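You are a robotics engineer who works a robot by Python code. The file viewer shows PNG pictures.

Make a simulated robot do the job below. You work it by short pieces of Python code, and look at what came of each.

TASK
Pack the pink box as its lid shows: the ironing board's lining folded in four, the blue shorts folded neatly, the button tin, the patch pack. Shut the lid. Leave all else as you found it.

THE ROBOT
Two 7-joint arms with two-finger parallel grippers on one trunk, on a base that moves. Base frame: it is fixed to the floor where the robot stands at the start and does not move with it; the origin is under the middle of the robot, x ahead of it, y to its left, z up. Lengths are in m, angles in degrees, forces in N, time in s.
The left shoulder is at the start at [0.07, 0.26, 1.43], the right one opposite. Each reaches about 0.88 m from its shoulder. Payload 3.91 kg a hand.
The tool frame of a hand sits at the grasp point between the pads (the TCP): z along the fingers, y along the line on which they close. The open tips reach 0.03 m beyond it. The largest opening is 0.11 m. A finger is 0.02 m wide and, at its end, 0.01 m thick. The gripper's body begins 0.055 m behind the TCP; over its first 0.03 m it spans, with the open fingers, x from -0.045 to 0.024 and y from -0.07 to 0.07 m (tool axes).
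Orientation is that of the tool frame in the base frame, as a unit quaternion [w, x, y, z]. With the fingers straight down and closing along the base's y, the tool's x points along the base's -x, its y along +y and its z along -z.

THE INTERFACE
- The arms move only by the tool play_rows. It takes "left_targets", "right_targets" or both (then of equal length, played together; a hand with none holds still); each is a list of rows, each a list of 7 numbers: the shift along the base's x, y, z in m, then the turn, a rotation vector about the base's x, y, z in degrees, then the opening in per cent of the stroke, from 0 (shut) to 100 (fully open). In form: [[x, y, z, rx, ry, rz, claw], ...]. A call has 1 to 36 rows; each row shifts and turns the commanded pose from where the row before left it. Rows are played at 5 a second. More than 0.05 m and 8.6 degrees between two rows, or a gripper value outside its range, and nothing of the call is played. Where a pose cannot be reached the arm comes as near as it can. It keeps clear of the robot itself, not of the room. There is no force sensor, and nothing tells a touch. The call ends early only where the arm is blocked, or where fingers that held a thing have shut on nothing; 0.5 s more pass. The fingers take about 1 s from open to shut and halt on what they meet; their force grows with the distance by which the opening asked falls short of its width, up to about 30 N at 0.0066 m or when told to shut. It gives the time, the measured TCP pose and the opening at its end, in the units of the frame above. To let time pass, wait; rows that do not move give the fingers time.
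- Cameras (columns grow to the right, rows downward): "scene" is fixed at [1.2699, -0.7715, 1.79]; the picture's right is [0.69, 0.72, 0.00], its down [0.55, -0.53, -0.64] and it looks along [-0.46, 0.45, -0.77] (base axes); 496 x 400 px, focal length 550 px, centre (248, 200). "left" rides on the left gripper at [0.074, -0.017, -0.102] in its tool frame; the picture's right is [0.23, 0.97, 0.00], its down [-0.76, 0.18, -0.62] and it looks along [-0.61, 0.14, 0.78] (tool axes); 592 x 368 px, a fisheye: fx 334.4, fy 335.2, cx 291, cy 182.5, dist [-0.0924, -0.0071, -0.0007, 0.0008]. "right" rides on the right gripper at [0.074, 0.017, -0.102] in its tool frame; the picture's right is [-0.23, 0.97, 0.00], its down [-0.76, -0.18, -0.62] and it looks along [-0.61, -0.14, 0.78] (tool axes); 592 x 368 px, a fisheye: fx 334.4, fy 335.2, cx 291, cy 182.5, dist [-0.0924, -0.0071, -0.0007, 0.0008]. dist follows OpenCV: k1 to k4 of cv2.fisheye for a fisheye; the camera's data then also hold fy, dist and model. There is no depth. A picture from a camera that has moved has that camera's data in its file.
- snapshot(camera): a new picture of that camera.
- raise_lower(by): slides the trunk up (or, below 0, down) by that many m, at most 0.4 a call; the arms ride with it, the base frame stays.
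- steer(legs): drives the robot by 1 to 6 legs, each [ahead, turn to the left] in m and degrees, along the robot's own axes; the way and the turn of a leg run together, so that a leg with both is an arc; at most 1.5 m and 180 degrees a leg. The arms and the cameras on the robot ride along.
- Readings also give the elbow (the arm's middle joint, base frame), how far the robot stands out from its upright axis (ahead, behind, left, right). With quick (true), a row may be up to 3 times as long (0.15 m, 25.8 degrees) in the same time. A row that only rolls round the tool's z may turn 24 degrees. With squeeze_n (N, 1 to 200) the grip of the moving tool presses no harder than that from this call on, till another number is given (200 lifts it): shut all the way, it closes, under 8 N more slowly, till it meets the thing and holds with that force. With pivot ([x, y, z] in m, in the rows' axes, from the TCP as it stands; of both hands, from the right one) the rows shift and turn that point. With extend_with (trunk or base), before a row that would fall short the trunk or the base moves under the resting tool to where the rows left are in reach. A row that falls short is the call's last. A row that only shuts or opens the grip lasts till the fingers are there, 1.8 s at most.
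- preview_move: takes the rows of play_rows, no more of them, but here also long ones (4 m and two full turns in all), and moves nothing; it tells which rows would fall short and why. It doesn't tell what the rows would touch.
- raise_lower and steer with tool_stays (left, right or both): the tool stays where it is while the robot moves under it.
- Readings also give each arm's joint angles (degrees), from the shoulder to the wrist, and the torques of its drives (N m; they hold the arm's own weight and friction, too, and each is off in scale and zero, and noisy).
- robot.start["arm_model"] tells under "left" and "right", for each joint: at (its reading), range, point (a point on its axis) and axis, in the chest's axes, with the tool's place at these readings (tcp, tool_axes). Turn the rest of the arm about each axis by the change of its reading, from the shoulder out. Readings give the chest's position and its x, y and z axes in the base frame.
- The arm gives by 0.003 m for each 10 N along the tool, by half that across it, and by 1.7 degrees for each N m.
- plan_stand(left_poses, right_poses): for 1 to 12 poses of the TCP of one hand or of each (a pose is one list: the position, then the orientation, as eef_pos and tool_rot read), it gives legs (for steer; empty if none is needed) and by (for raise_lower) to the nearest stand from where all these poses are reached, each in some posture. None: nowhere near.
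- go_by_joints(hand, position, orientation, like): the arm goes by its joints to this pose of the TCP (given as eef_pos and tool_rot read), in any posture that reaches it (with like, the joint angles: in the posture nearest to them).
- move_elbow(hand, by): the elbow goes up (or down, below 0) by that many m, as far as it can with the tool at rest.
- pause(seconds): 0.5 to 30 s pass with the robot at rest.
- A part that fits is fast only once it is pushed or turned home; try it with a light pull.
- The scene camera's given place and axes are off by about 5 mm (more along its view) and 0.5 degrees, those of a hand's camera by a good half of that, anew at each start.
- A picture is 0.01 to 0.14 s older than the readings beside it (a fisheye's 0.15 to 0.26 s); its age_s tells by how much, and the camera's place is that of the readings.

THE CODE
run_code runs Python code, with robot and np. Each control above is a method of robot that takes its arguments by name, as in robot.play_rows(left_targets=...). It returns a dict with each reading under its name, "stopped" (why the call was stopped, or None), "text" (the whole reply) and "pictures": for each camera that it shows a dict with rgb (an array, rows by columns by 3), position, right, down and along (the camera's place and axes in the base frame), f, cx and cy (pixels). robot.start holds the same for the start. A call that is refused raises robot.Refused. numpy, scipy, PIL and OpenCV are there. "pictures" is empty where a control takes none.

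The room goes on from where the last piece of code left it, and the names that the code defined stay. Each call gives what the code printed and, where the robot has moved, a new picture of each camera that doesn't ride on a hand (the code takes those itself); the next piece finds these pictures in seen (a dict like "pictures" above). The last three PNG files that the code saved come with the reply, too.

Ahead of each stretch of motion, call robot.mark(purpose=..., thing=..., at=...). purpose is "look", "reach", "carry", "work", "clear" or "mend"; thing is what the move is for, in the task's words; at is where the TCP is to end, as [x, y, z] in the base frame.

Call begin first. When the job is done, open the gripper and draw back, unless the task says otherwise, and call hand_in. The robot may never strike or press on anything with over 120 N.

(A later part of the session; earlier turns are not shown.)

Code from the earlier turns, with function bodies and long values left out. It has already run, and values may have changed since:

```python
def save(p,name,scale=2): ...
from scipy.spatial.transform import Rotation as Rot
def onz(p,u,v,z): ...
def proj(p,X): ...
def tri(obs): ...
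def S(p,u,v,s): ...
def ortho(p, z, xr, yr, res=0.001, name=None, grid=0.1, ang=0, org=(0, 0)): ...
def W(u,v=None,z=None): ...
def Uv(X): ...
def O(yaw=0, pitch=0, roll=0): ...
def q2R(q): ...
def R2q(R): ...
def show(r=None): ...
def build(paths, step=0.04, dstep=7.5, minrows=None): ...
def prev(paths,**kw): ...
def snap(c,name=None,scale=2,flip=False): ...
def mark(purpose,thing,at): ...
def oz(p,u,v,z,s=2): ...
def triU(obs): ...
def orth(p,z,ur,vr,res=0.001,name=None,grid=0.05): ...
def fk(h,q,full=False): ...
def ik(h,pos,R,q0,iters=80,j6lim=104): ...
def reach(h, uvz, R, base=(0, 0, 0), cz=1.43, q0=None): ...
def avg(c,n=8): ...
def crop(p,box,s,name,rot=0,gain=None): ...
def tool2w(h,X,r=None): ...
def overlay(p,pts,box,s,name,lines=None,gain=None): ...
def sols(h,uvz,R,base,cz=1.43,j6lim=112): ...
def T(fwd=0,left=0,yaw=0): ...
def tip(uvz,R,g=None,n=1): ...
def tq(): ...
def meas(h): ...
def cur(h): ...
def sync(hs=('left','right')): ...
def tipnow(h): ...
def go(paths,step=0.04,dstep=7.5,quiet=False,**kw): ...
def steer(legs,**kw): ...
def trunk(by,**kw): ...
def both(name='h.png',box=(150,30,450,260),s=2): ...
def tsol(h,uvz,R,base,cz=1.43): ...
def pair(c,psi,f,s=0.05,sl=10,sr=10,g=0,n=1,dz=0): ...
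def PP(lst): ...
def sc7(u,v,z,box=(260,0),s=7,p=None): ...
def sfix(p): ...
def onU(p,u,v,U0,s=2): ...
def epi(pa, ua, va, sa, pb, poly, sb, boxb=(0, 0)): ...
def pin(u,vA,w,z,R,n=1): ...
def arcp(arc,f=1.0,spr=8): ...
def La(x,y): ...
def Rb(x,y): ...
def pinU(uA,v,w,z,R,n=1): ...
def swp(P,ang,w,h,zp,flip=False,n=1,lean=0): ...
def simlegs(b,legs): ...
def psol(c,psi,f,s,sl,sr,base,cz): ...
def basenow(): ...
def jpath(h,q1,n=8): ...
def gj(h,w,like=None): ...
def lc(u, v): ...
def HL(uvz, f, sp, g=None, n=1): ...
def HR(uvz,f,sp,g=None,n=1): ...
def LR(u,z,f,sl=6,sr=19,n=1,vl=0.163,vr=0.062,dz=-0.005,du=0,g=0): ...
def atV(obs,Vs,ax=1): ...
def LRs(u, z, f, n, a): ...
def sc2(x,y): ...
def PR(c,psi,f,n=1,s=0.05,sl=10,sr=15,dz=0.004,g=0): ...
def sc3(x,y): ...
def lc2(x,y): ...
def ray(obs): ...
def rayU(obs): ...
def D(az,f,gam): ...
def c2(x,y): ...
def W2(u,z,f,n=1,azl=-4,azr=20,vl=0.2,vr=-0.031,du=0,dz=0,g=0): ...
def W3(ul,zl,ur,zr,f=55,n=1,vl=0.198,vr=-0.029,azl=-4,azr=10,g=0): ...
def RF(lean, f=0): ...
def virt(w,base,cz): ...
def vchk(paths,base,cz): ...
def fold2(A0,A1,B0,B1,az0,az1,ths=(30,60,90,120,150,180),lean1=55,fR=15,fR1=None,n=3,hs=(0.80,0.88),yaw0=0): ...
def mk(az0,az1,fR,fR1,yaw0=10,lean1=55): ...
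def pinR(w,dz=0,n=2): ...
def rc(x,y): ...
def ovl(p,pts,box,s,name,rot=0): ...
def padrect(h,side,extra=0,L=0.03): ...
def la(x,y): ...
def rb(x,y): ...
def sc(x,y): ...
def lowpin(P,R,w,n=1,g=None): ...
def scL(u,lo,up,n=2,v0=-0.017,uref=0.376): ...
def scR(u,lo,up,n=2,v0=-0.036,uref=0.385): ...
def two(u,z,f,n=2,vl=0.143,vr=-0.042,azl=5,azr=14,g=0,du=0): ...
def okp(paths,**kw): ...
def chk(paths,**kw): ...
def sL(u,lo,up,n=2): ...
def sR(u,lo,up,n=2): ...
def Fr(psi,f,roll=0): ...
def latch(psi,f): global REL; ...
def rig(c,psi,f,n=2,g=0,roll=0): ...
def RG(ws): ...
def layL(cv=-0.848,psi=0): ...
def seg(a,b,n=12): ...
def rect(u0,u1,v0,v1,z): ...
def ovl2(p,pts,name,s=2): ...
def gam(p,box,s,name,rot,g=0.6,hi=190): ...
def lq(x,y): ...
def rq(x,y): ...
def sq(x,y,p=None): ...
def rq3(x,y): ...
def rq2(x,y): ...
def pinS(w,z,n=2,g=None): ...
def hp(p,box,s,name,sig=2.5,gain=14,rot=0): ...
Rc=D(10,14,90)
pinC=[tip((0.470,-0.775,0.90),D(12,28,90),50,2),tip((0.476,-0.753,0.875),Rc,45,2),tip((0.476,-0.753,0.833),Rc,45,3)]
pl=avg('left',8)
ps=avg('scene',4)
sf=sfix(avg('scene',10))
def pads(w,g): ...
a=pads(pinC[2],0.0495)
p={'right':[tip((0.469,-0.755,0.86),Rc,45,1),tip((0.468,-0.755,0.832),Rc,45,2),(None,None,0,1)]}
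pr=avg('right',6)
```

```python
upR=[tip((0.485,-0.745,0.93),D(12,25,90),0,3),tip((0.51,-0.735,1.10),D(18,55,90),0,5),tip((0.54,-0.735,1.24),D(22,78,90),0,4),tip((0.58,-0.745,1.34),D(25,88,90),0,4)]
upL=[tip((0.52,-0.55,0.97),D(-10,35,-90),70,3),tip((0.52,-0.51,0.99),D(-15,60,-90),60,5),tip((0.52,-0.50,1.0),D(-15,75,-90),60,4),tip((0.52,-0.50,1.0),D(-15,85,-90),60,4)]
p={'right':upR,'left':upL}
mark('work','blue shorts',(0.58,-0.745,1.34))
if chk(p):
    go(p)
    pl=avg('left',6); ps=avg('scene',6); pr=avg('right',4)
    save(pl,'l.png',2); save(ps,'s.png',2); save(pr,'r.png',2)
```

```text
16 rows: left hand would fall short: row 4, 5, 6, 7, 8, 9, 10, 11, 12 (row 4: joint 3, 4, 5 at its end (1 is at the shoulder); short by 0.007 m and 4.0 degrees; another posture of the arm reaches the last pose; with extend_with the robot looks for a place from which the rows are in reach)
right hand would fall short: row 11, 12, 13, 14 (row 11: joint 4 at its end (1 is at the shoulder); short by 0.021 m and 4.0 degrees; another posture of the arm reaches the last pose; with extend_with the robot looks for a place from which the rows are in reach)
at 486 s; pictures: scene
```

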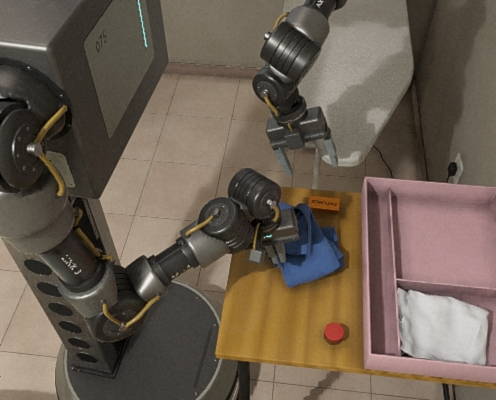

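```python
b,cz=basenow()
candR={
'a':[tip((0.485,-0.745,0.93),D(12,22,90),0,3),tip((0.52,-0.735,1.10),D(25,45,90),0,5),tip((0.56,-0.735,1.24),D(38,68,90),0,4),tip((0.62,-0.745,1.34),D(45,85,90),0,4)],
'b':[tip((0.485,-0.745,0.93),D(12,22,90),0,3),tip((0.53,-0.74,1.10),D(20,45,90),0,5),tip((0.58,-0.745,1.24),D(28,68,90),0,4),tip((0.63,-0.75,1.34),D(30,85,90),0,4)]}
for k,v in candR.items(): print(k); chk({'right':v})
candL={
'a':[tip((0.55,-0.55,0.97),D(-10,30,-90),70,3),tip((0.58,-0.51,0.98),D(-20,50,-90),60,5),tip((0.60,-0.50,0.98),D(-25,65,-90),60,4),tip((0.60,-0.50,0.98),D(-30,78,-90),60,4)],
'b':[tip((0.55,-0.55,0.97),D(-20,30,-90),70,3),tip((0.56,-0.52,0.98),D(-35,50,-90),60,5),tip((0.57,-0.52,0.98),D(-45,65,-90),60,4),tip((0.57,-0.52,0.98),D(-50,80,-90),60,4)]}
for k,v in candL.items(): print(k); chk({'left':v})
```

```text
a
16 rows: right hand would fall short: row 16 (row 16: the arm would meet the robot's body; short by 0.006 m and 1.0 degrees; another posture of the arm reaches the last pose; with extend_with the robot looks for a place from which the rows are in reach)
b
16 rows: every row is in reach
a
16 rows: every row is in reach
b
16 rows: every row is in reach
at 486 s; pictures: scene
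```

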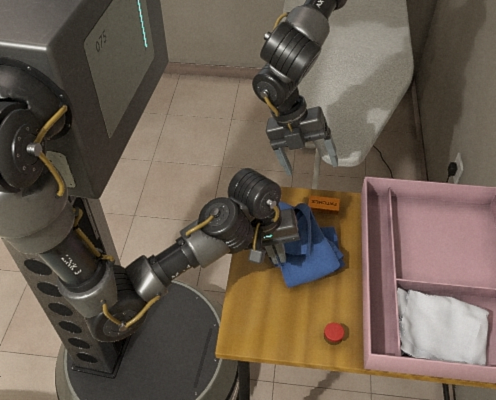

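```python
p={'right':candR['b'],'left':candL['a']}
mark('work','blue shorts',(0.63,-0.75,1.43))
if chk(p):
    go(p,quiet=True); trunk(0.09); show()
    pl=avg('left',6); ps=avg('scene',6); pr=avg('right',4)
    save(pl,'l.png',2); save(ps,'s.png',2); save(pr,'r.png',2)
```

```text
16 rows: every row is in reach
t 493.1 stopped None base [ 0.0838 -0.7156] -5.0 chest z 1.4295
  left UVz [ 0.5745 -0.4841  1.076 ] ypr [-120.     0.2   77.7] w 0.0673 j [21.3, 61.4, -79.9, 119.8, 40.4, -16.6, -47.8] elb [ 0.283  -0.1537  1.238 ]
  right UVz [ 0.603  -0.7628  1.4322] ypr [119.9  -0.  -84.8] w 0.0037 j [45.1, -7.6, -44.5, 134.1, 62.1, -88.9, -126.4] elb [ 0.4144 -0.9347  1.183 ]
t 493.1 stopped None base [ 0.0838 -0.7156] -5.0 chest z 1.4295
  left UVz [ 0.5745 -0.4841  1.076 ] ypr [-120.     0.2   77.7] w 0.0673 j [21.3, 61.4, -79.9, 119.8, 40.4, -16.6, -47.8] elb [ 0.283  -0.1537  1.238 ]
  right UVz [ 0.603  -0.7628  1.4322] ypr [119.9  -0.  -84.8] w 0.0037 j [45.1, -7.6, -44.5, 134.1, 62.1, -88.9, -126.4] elb [ 0.4144 -0.9347  1.183 ]
at 494 s; pictures: scene, l.png, s.png, r.png
```

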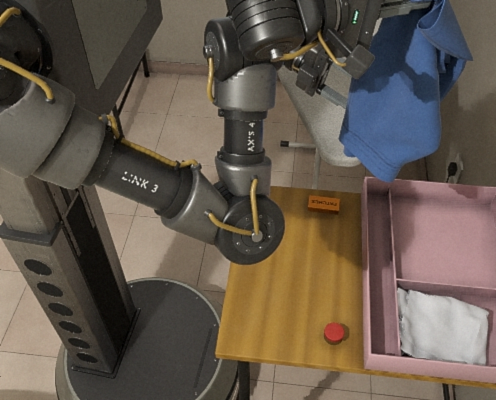

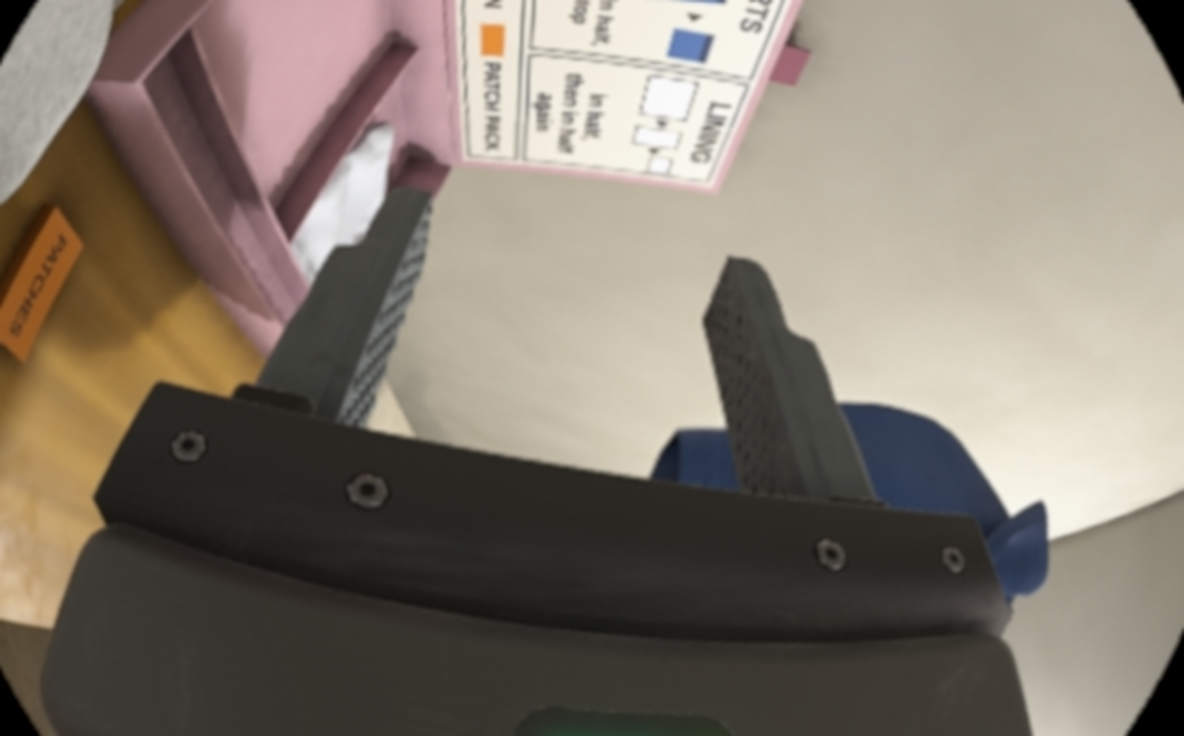

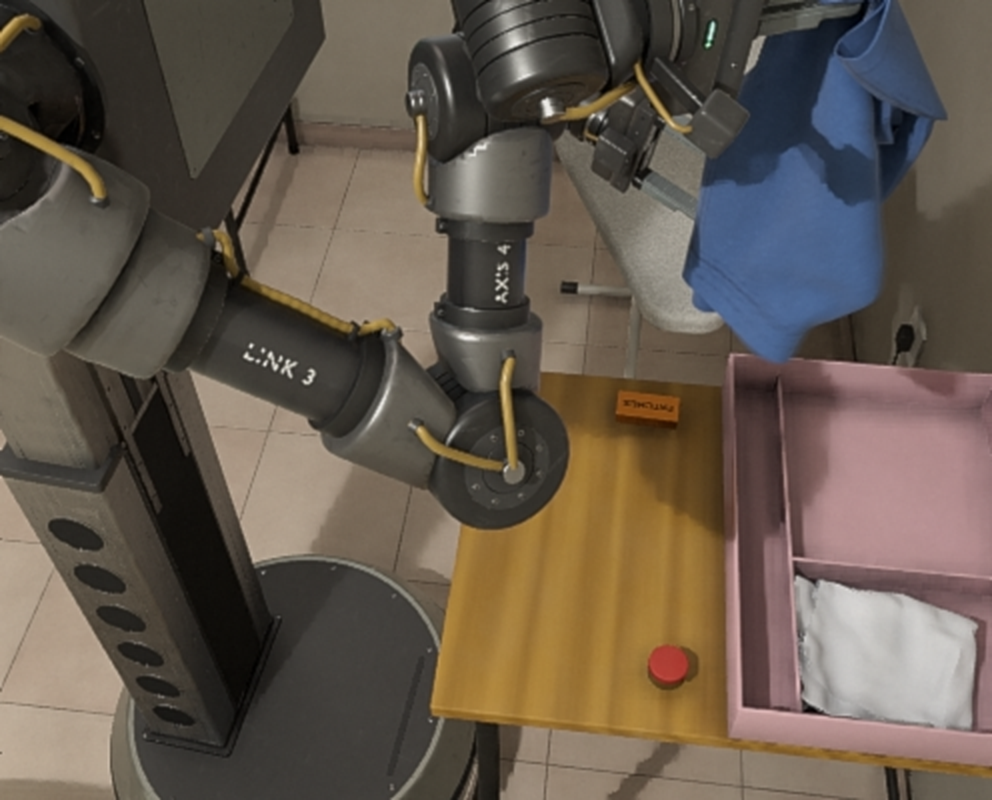

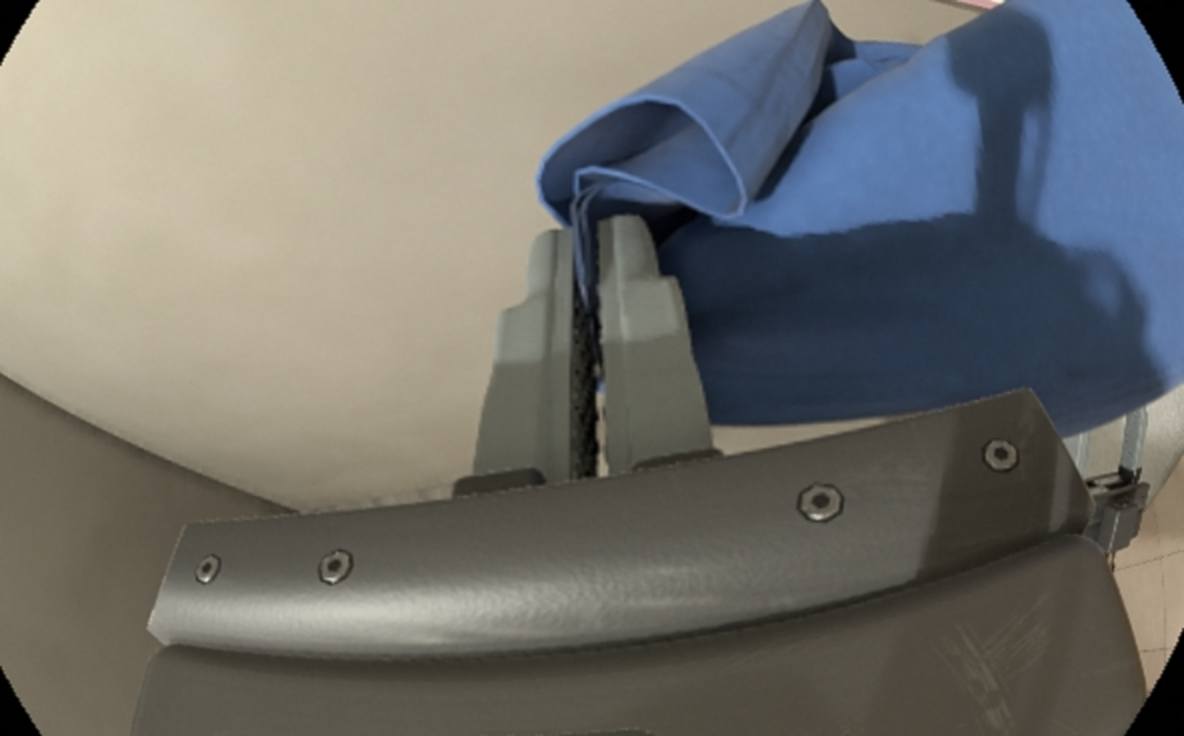

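```python
ps=avg('scene',24); sf=sfix(ps); pr=avg('right',10)
gam(ps,(320,0,496,195),6,'s.png',0,0.75,220); hp(ps,(320,0,496,195),6,'h.png',gain=10)
gam(pr,(240,0,592,260),3,'r.png',-90,0.7,220)
print(atV(S(sf,390,182,1),[-0.8,-0.75,-0.7,-0.65],1))
print(atV(S(sf,342,138,1),[-0.8,-0.75,-0.7,-0.65],1))
```

```text
[[0.628, -0.8, 1.136], [0.641, -0.75, 1.083], [0.654, -0.7, 1.029], [0.667, -0.65, 0.975]]
[[0.541, -0.8, 1.223], [0.546, -0.75, 1.177], [0.552, -0.7, 1.13], [0.558, -0.65, 1.084]]
at 496 s; pictures: s.png, h.png, r.png
```

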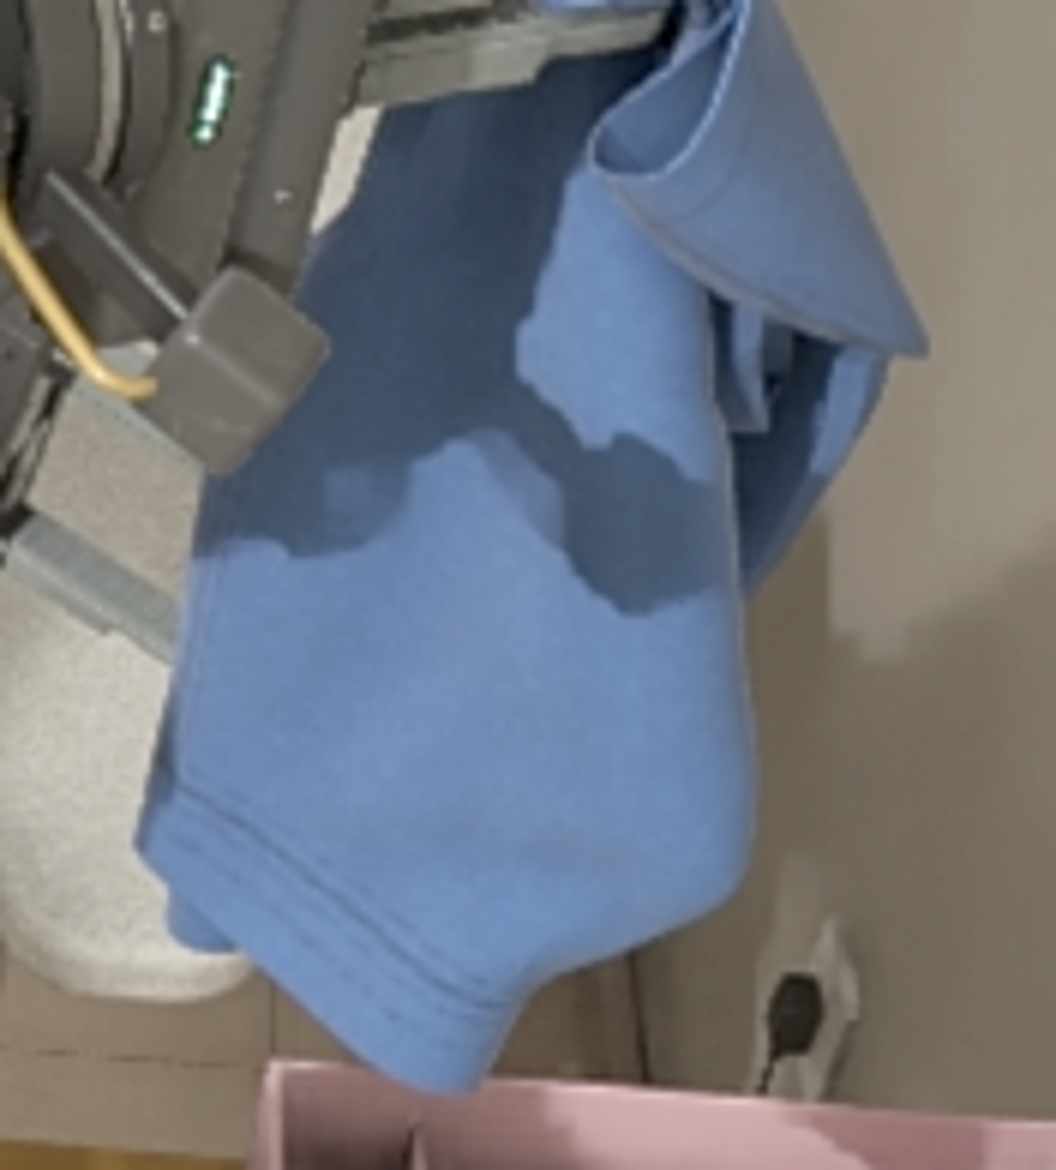

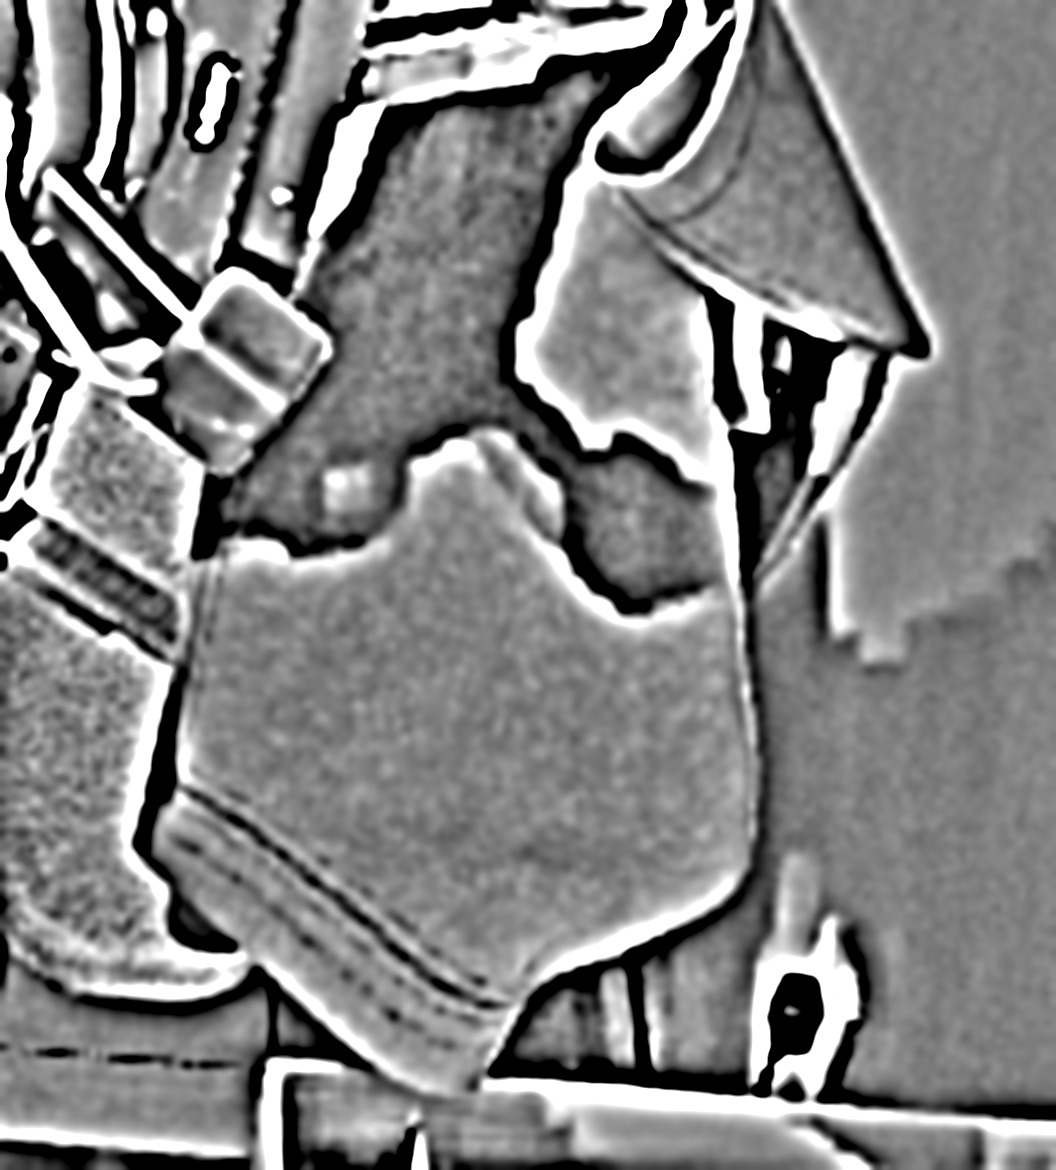

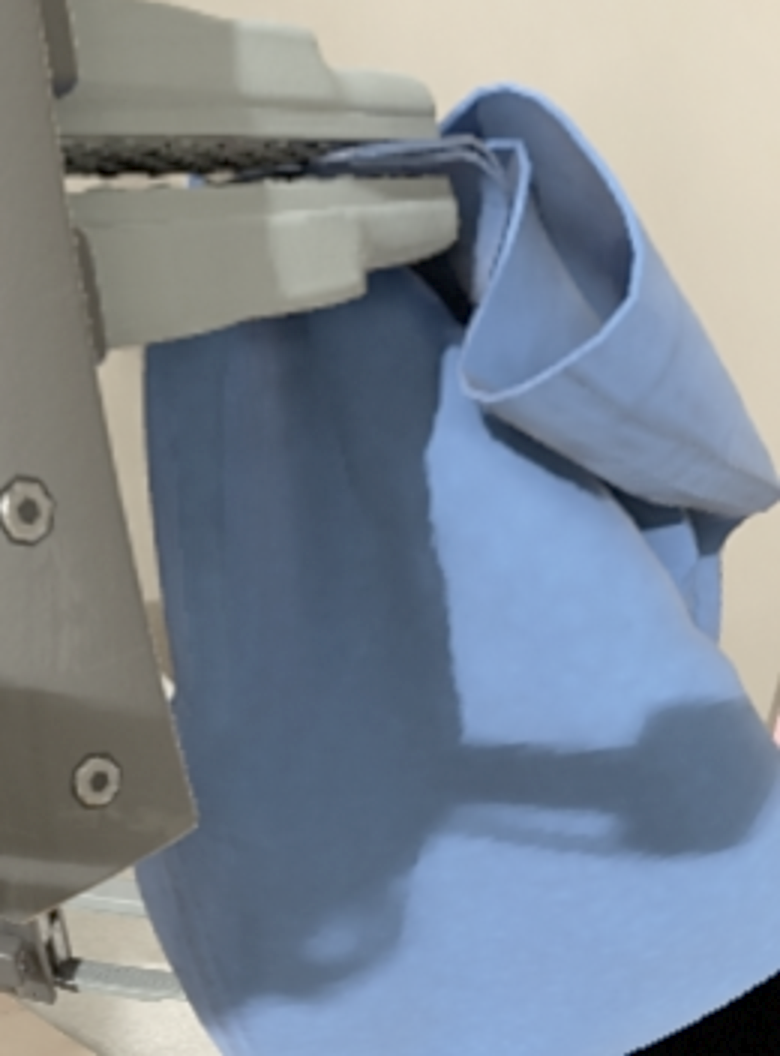

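```python
p={'left':[tip((0.635,-0.525,1.09),D(-78,88,-90),60,6)]}
mark('reach','blue shorts',(0.635,-0.525,1.09))
if chk(p):
    go(p)
    pl=avg('left',16); ps=avg('scene',10); sf=sfix(ps)
    save(pl,'l.png',2); gam(pl,(150,0,560,300),3,'g.png',90,0.65,200)
```

```text
7 rows: every row is in reach
t 498.5 stopped None base [ 0.0838 -0.7156] -5.0 chest z 1.4295
  left UVz [ 0.6287 -0.4962  1.0907] ypr [-168.3   -0.2   88.2] w 0.0673 j [43.8, 56.9, -81.5, 84.4, 6.9, 48.5, -33.8] elb [ 0.3649 -0.1786  1.265 ]
  right UVz [ 0.6027 -0.763   1.4327] ypr [119.9  -0.  -84.8] w 0.0037 j [45.2, -7.6, -44.4, 134.1, 62.1, -89.0, -126.4] elb [ 0.4158 -0.9345  1.183 ]
  tips [ 0.6348 -0.5256  1.0898] [ 0.6286 -0.748   1.43  ] meas-cmd [array([-0.1, -0.5, -0.3]), array([-0.3, -0.2,  0.5])]
at 500 s; pictures: scene, l.png, g.png
```

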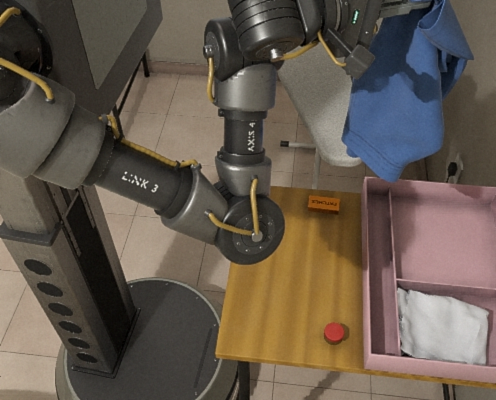

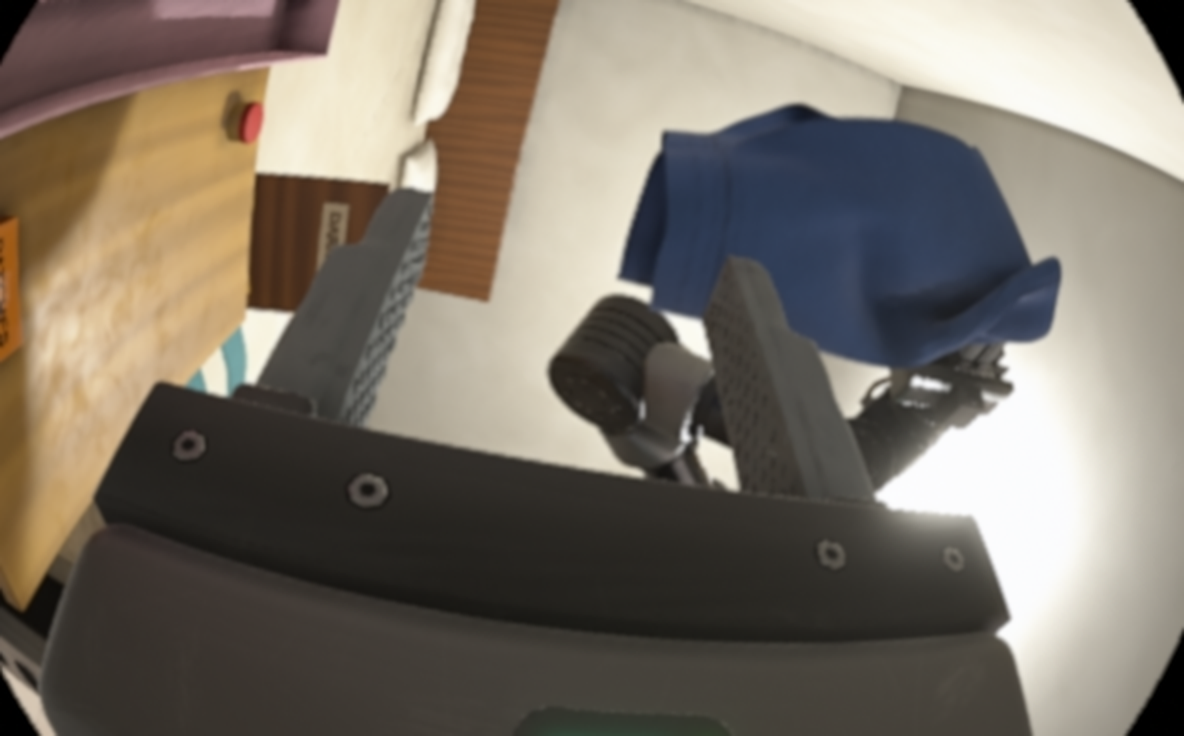

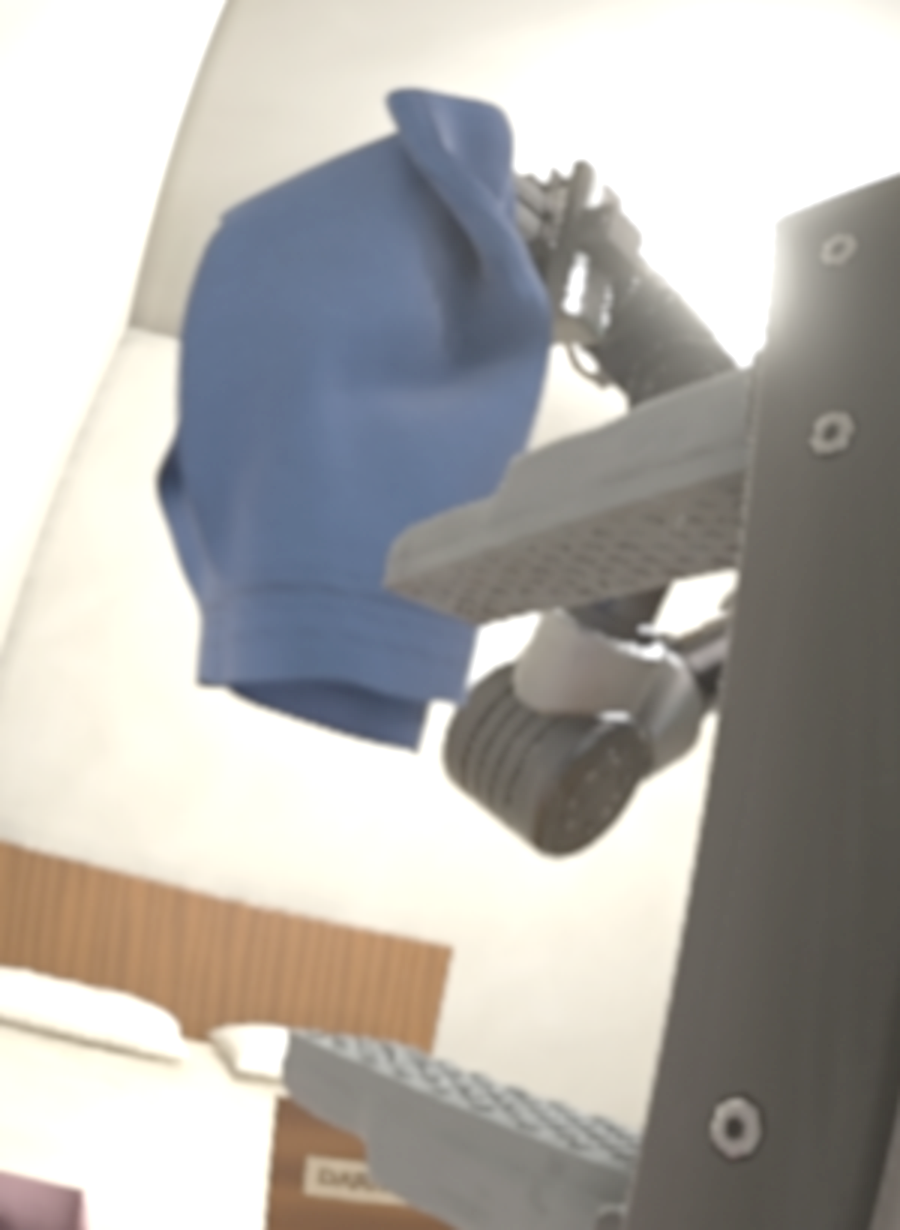

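```python
pl=avg('left',50)
gam(pl,(295,35,440,190),7,'g.png',90,0.8,120); hp(pl,(295,35,545,200),5,'h.png',gain=16,rot=90)
Lpts={'l1':(332,66),'l2':(309.5,139),'l3':(325.5,154),'hip':(400,52),'top':(528,130),'h2':(488,73)}
Spts={'s1':(320+470/6,1090/6),'s1b':(320+420/6,1090/6),'s2':(320+138/6,845/6),'s3':(320+178/6,940/6),'s4':(320+745/6,880/6),'s5':(320+928/6,355/6)}
for a,x in Lpts.items():
    for b_,y in Spts.items():
        X,e=triU([S(pl,*x,1),S(sf,*y,1)])
        if max(e)<0.012: print(a,b_,X,e)
```

```text
l1 s1 [ 0.6428 -0.8056  1.1454] [0.0037, 0.0037]
l1 s1b [ 0.6366 -0.8052  1.1442] [0.0101, 0.0101]
l2 s2 [ 0.5624 -0.7129  1.1308] [0.0095, 0.0095]
l2 s3 [ 0.5634 -0.7455  1.1326] [0.0017, 0.0017]
l3 s2 [ 0.5517 -0.7322  1.1536] [0.0008, 0.0008]
l3 s3 [ 0.5522 -0.7638  1.1566] [0.0108, 0.0108]
hip s4 [ 0.6904 -0.8043  1.2279] [0.0027, 0.0027]
h2 s5 [ 0.7114 -0.7308  1.3281] [0.0003, 0.0003]
at 500 s; pictures: g.png, h.png
```

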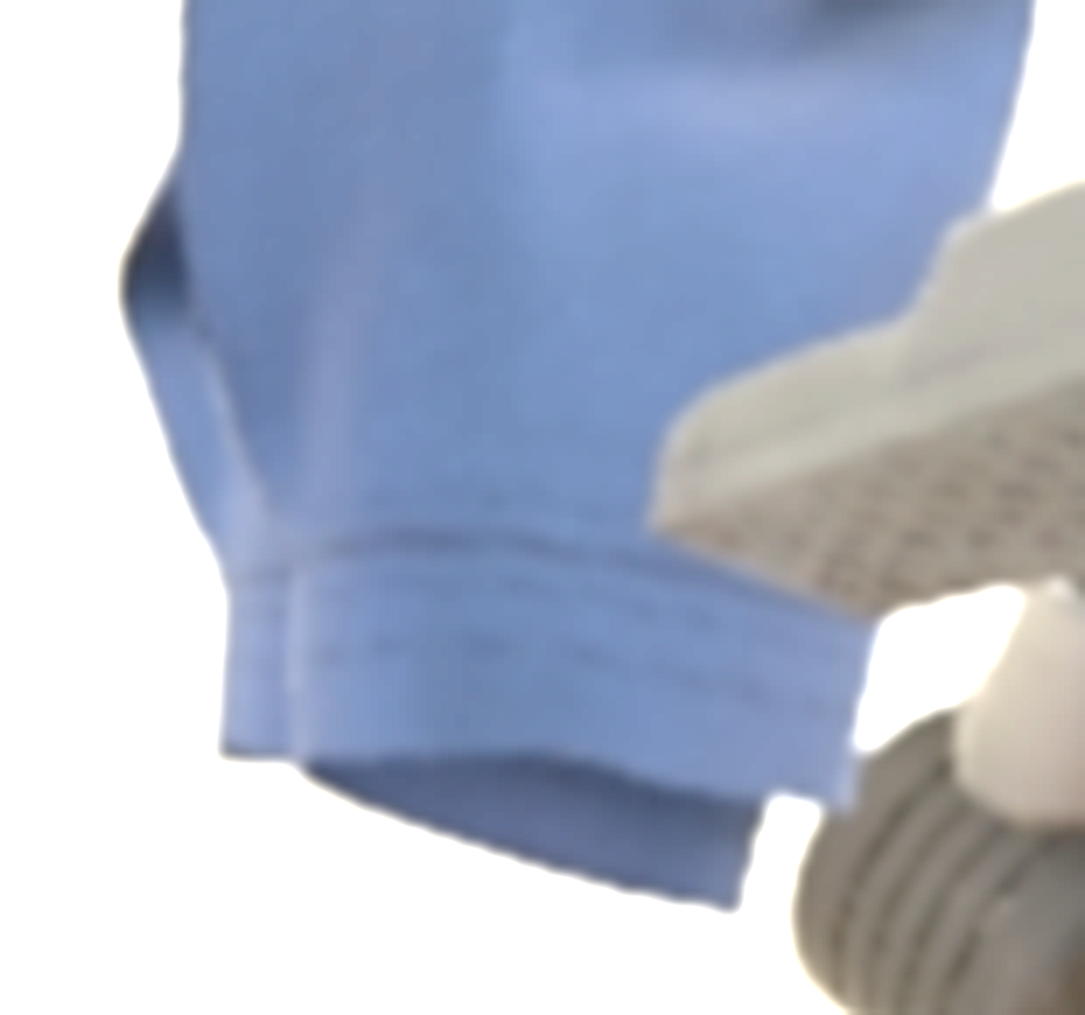

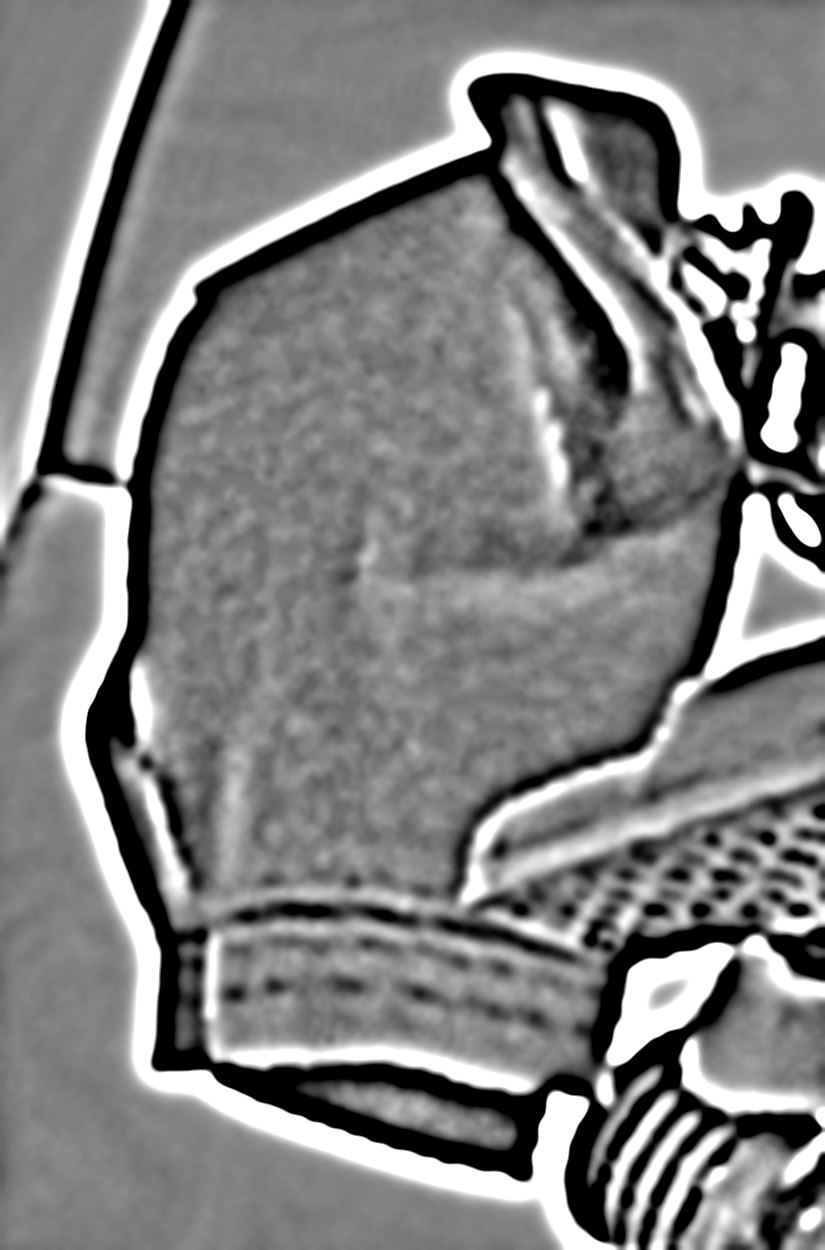

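```python
tR=np.array([0.6286,-0.748,1.43]); Wc0=np.array([0.643,-0.805,1.145]); Wm0=np.array([0.556,-0.738,1.145])
def moved(P,t1,dyaw): return np.array(t1)+Rot.from_euler('z',dyaw,degrees=True).apply(np.array(P)-tR)
for t1,az in (((0.66,-0.70,1.47),55),((0.68,-0.70,1.47),60),((0.64,-0.72,1.48),50),((0.62,-0.72,1.50),45),((0.66,-0.74,1.47),55)):
    okR,t=okp({'right':[tip(t1,D(az,88,90),0,4)]})
    wc=moved(Wc0,t1,az-30); wm=moved(Wm0,t1,az-30); d=(wc-wm)/np.linalg.norm(wc-wm)
    print(t1,az,okR,'' if okR else t[:160],np.round(wc,3),np.round(np.degrees(np.arctan2(d[1],d[0]))))
    for azl,f in ((-100,140),(-95,150),(-85,150),(-90,160)):
        g=wc-0.025*d; Rl=D(azl,f,-90); z=Uv(Rl.apply([0,0,1]))
        p={'left':[tip(g-0.07*z+[0,0.03,0],D(azl,f-10,-90),70),tip(g+0.035*z,Rl,70)]}
        ok,t=okp(p); print('    ',azl,f,ok,'' if ok else t[:170])
```

```text
(0.66, -0.7, 1.47) 55 False 4 rows: right hand would fall short: row 1, 2, 3, 4 (row 1: the arm would meet the robot's body; short by 0.006 m and 2.0 degrees; another posture of the arm re [ 0.697 -0.746  1.185] -13.0
     -100 140 True 
     -95 150 False 12 rows: left hand would fall short: row 8 (row 8: the arm is stretched; short by 0.011 m and 3.0 degrees; another posture of the arm reaches the last pose; with extend_w
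     -85 150 True 
     -90 160 False 12 rows: left hand would fall short: row 8, 9 (row 8: joint 6 at its end (1 is at the shoulder); short by 0.004 m and 1.0 degrees; another posture of the arm reaches the 
(0.68, -0.7, 1.47) 60 False 5 rows: right hand would fall short: row 1, 2, 3, 4, 5 (row 1: the arm would meet the robot's body; short by 0.006 m and 2.0 degrees; another posture of the arm [ 0.721 -0.742  1.185] -8.0
     -100 140 False 11 rows: left hand would fall short: row 7 (row 7: the arm is stretched; short by 0.02 m and 6.0 degrees; another posture of the arm reaches the last pose; with extend_wi
     -95 150 False 12 rows: left hand would fall short: row 7, 8 (row 7: the arm is stretched; short by 0.006 m and 2.0 degrees; another posture of the arm reaches the last pose; with exten
     -85 150 False 11 rows: left hand would fall short: row 7 (row 7: the arm is stretched; short by 0.006 m and 2.0 degrees; another posture of the arm reaches the last pose; with extend_w
     -90 160 False 12 rows: left hand would fall short: row 8, 9 (row 8: the arm is stretched; short by 0.018 m and 6.0 degrees; the last pose is in reach with the trunk moved by -0.15 m; w
(0.64, -0.72, 1.48) 50 False 4 rows: right hand would fall short: row 2, 3, 4 (row 2: the arm would meet the robot's body; short by 0.013 m and 5.0 degrees; another posture of the arm reach [ 0.673 -0.769  1.195] -18.0
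     -100 140 True 
     -95 150 True 
     -85 150 True 
     -90 160 False 12 rows: left hand would fall short: row 9 (row 9: joint 6 at its end (1 is at the shoulder); short by 0.005 m and 1.0 degrees; another posture of the arm reaches the las
(0.62, -0.72, 1.5) 45 True  [ 0.649 -0.771  1.215] -23.0
     -100 140 True 
     -95 150 True 
     -85 150 True 
     -90 160 True 
(0.66, -0.74, 1.47) 55 False 4 rows: right hand would fall short: row 2, 3, 4 (row 2: the arm would meet the robot's body; short by 0.014 m and 6.0 degrees; another posture of the arm reach [ 0.697 -0.786  1.185] -13.0
     -100 140 False 11 rows: left hand would fall short: row 7 (row 7: the arm is stretched; short by 0.006 m and 1.0 degrees; another posture of the arm reaches the last pose; with extend_w
     -95 150 False 12 rows: left hand would fall short: row 8 (row 8: the arm is stretched; short by 0.018 m and 5.0 degrees; another posture of the arm reaches the last pose; with extend_w
     -85 150 True 
     -90 160 False 12 rows: left hand would fall short: row 8, 9 (row 8: the arm is stretched; short by 0.009 m and 3.0 degrees; the last pose is in reach with the trunk moved by -0.15 m; w
at 500 s; pictures: scene
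```

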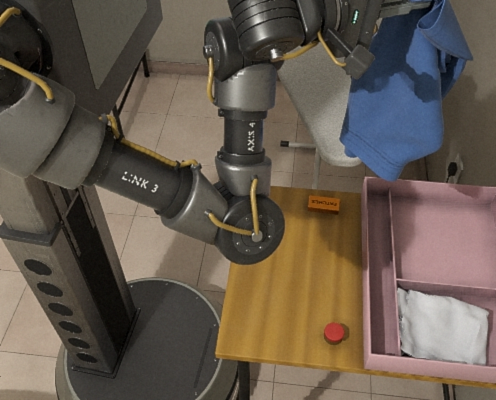

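```python
t1=(0.62,-0.72,1.50); wc=moved(Wc0,t1,15); wm=moved(Wm0,t1,15); d=(wc-wm)/np.linalg.norm(wc-wm); g=wc-0.025*d
Rl=D(-108,148,-90); z=Uv(Rl.apply([0,0,1]))
p={'right':[tip(t1,D(45,88,90),0,10)],'left':[tip(g-0.07*z+[0,0.01,0],Rl,75,10)]}
print(g,z); chk({'left':p['left']+[tip(g+0.035*z,Rl,75)]})
mark('reach','blue shorts',g)
if chk(p):
    go(p); robot.pause(seconds=0.8)
    pl=avg('left',16); ps=avg('scene',12); sf=sfix(ps)
    gam(pl,(0,0,592,300),2,'l.png',0,0.7,220); gam(ps,(300,0,496,195),5,'s.png',0,0.75,220)
```

```text
[ 0.6256 -0.7617  1.215 ] [-0.1638 -0.504   0.848 ]
13 rows: every row is in reach
10 rows: every row is in reach
t 503.8 stopped None base [ 0.0838 -0.7156] -5.0 chest z 1.4299
  left UVz [ 0.6415 -0.7013  1.1282] ypr [162.7   1.1 147.6] w 0.0836 j [42.2, -2.9, -47.0, 16.2, 3.0, 115.4, -20.7] elb [ 0.4391 -0.5281  1.165 ]
  right UVz [ 0.5996 -0.7433  1.501 ] ypr [135.1  -0.  -88. ] w 0.0037 j [55.4, -19.9, -28.8, 127.8, 82.7, -108.0, -159.1] elb [ 0.4455 -0.8656  1.253 ]
  tips [ 0.6371 -0.7168  1.1535] [ 0.6208 -0.722   1.4999] meas-cmd [array([-0.5, -0. , -2. ]), array([ 0.8, -2.1, -0. ])]
at 506 s; pictures: scene, l.png, s.png
```

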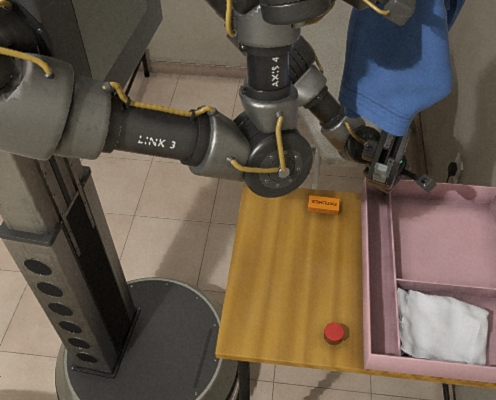

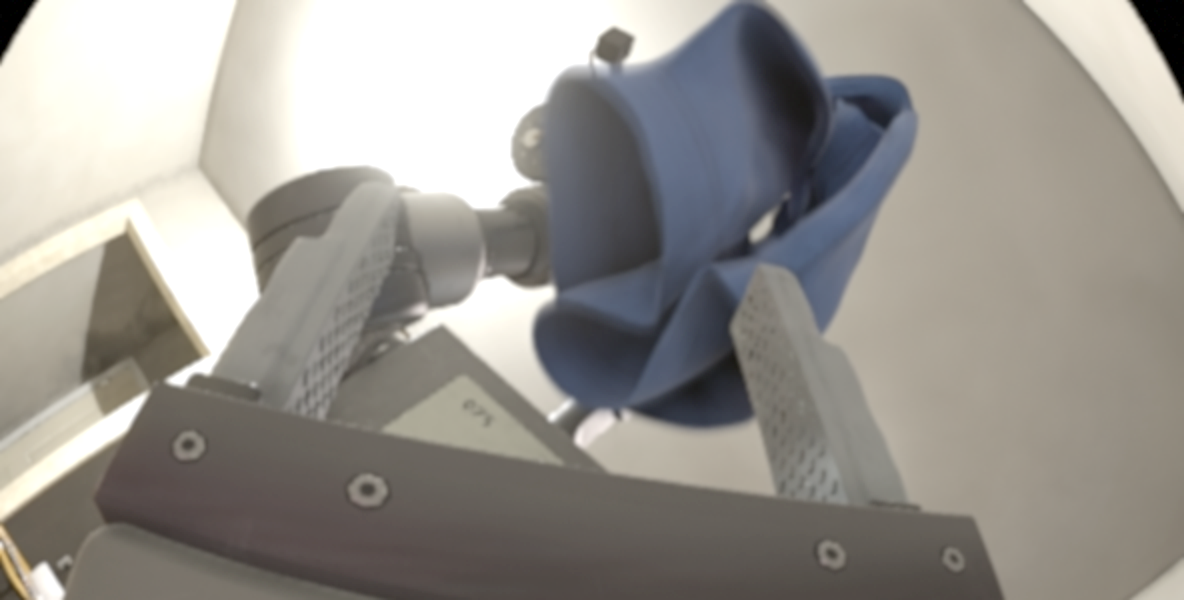

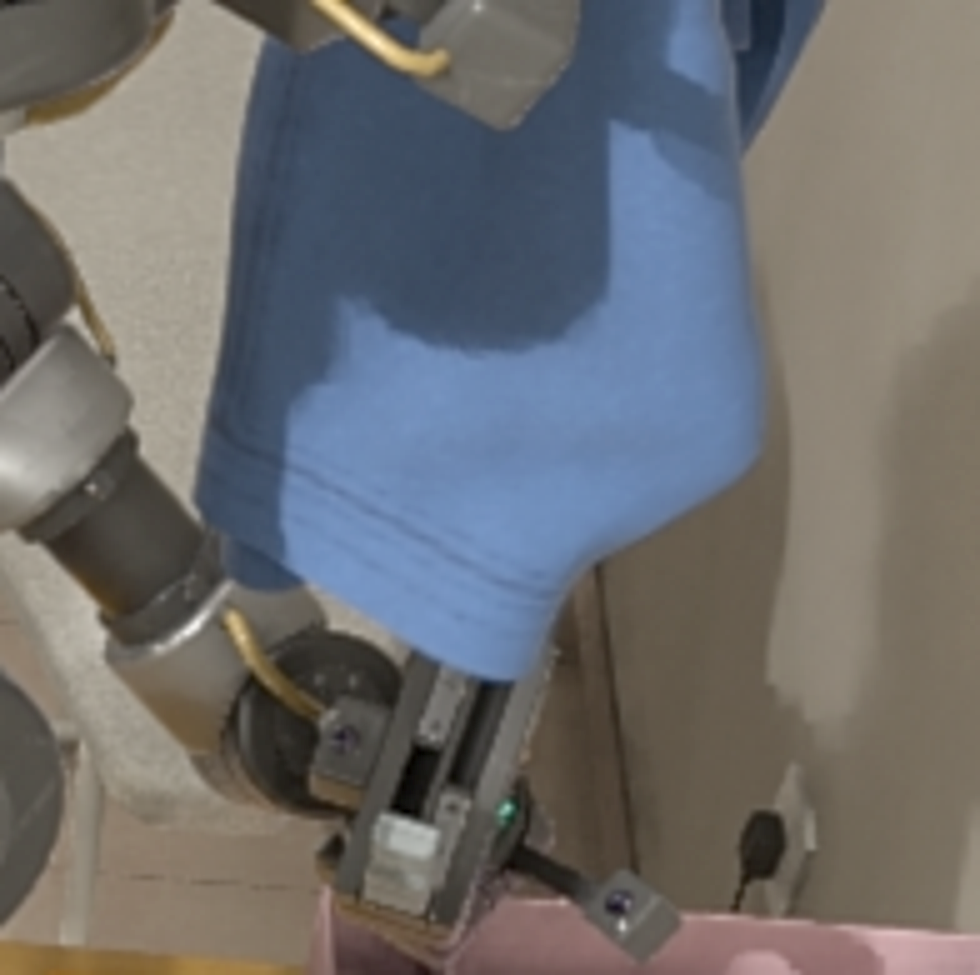

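```python
pl=avg('left',40)
gam(pl,(245,0,475,225),5,'l.png',0,0.9,150); hp(pl,(245,0,475,225),5,'h.png',gain=12)
```

```text
at 506 s; pictures: l.png, h.png
```

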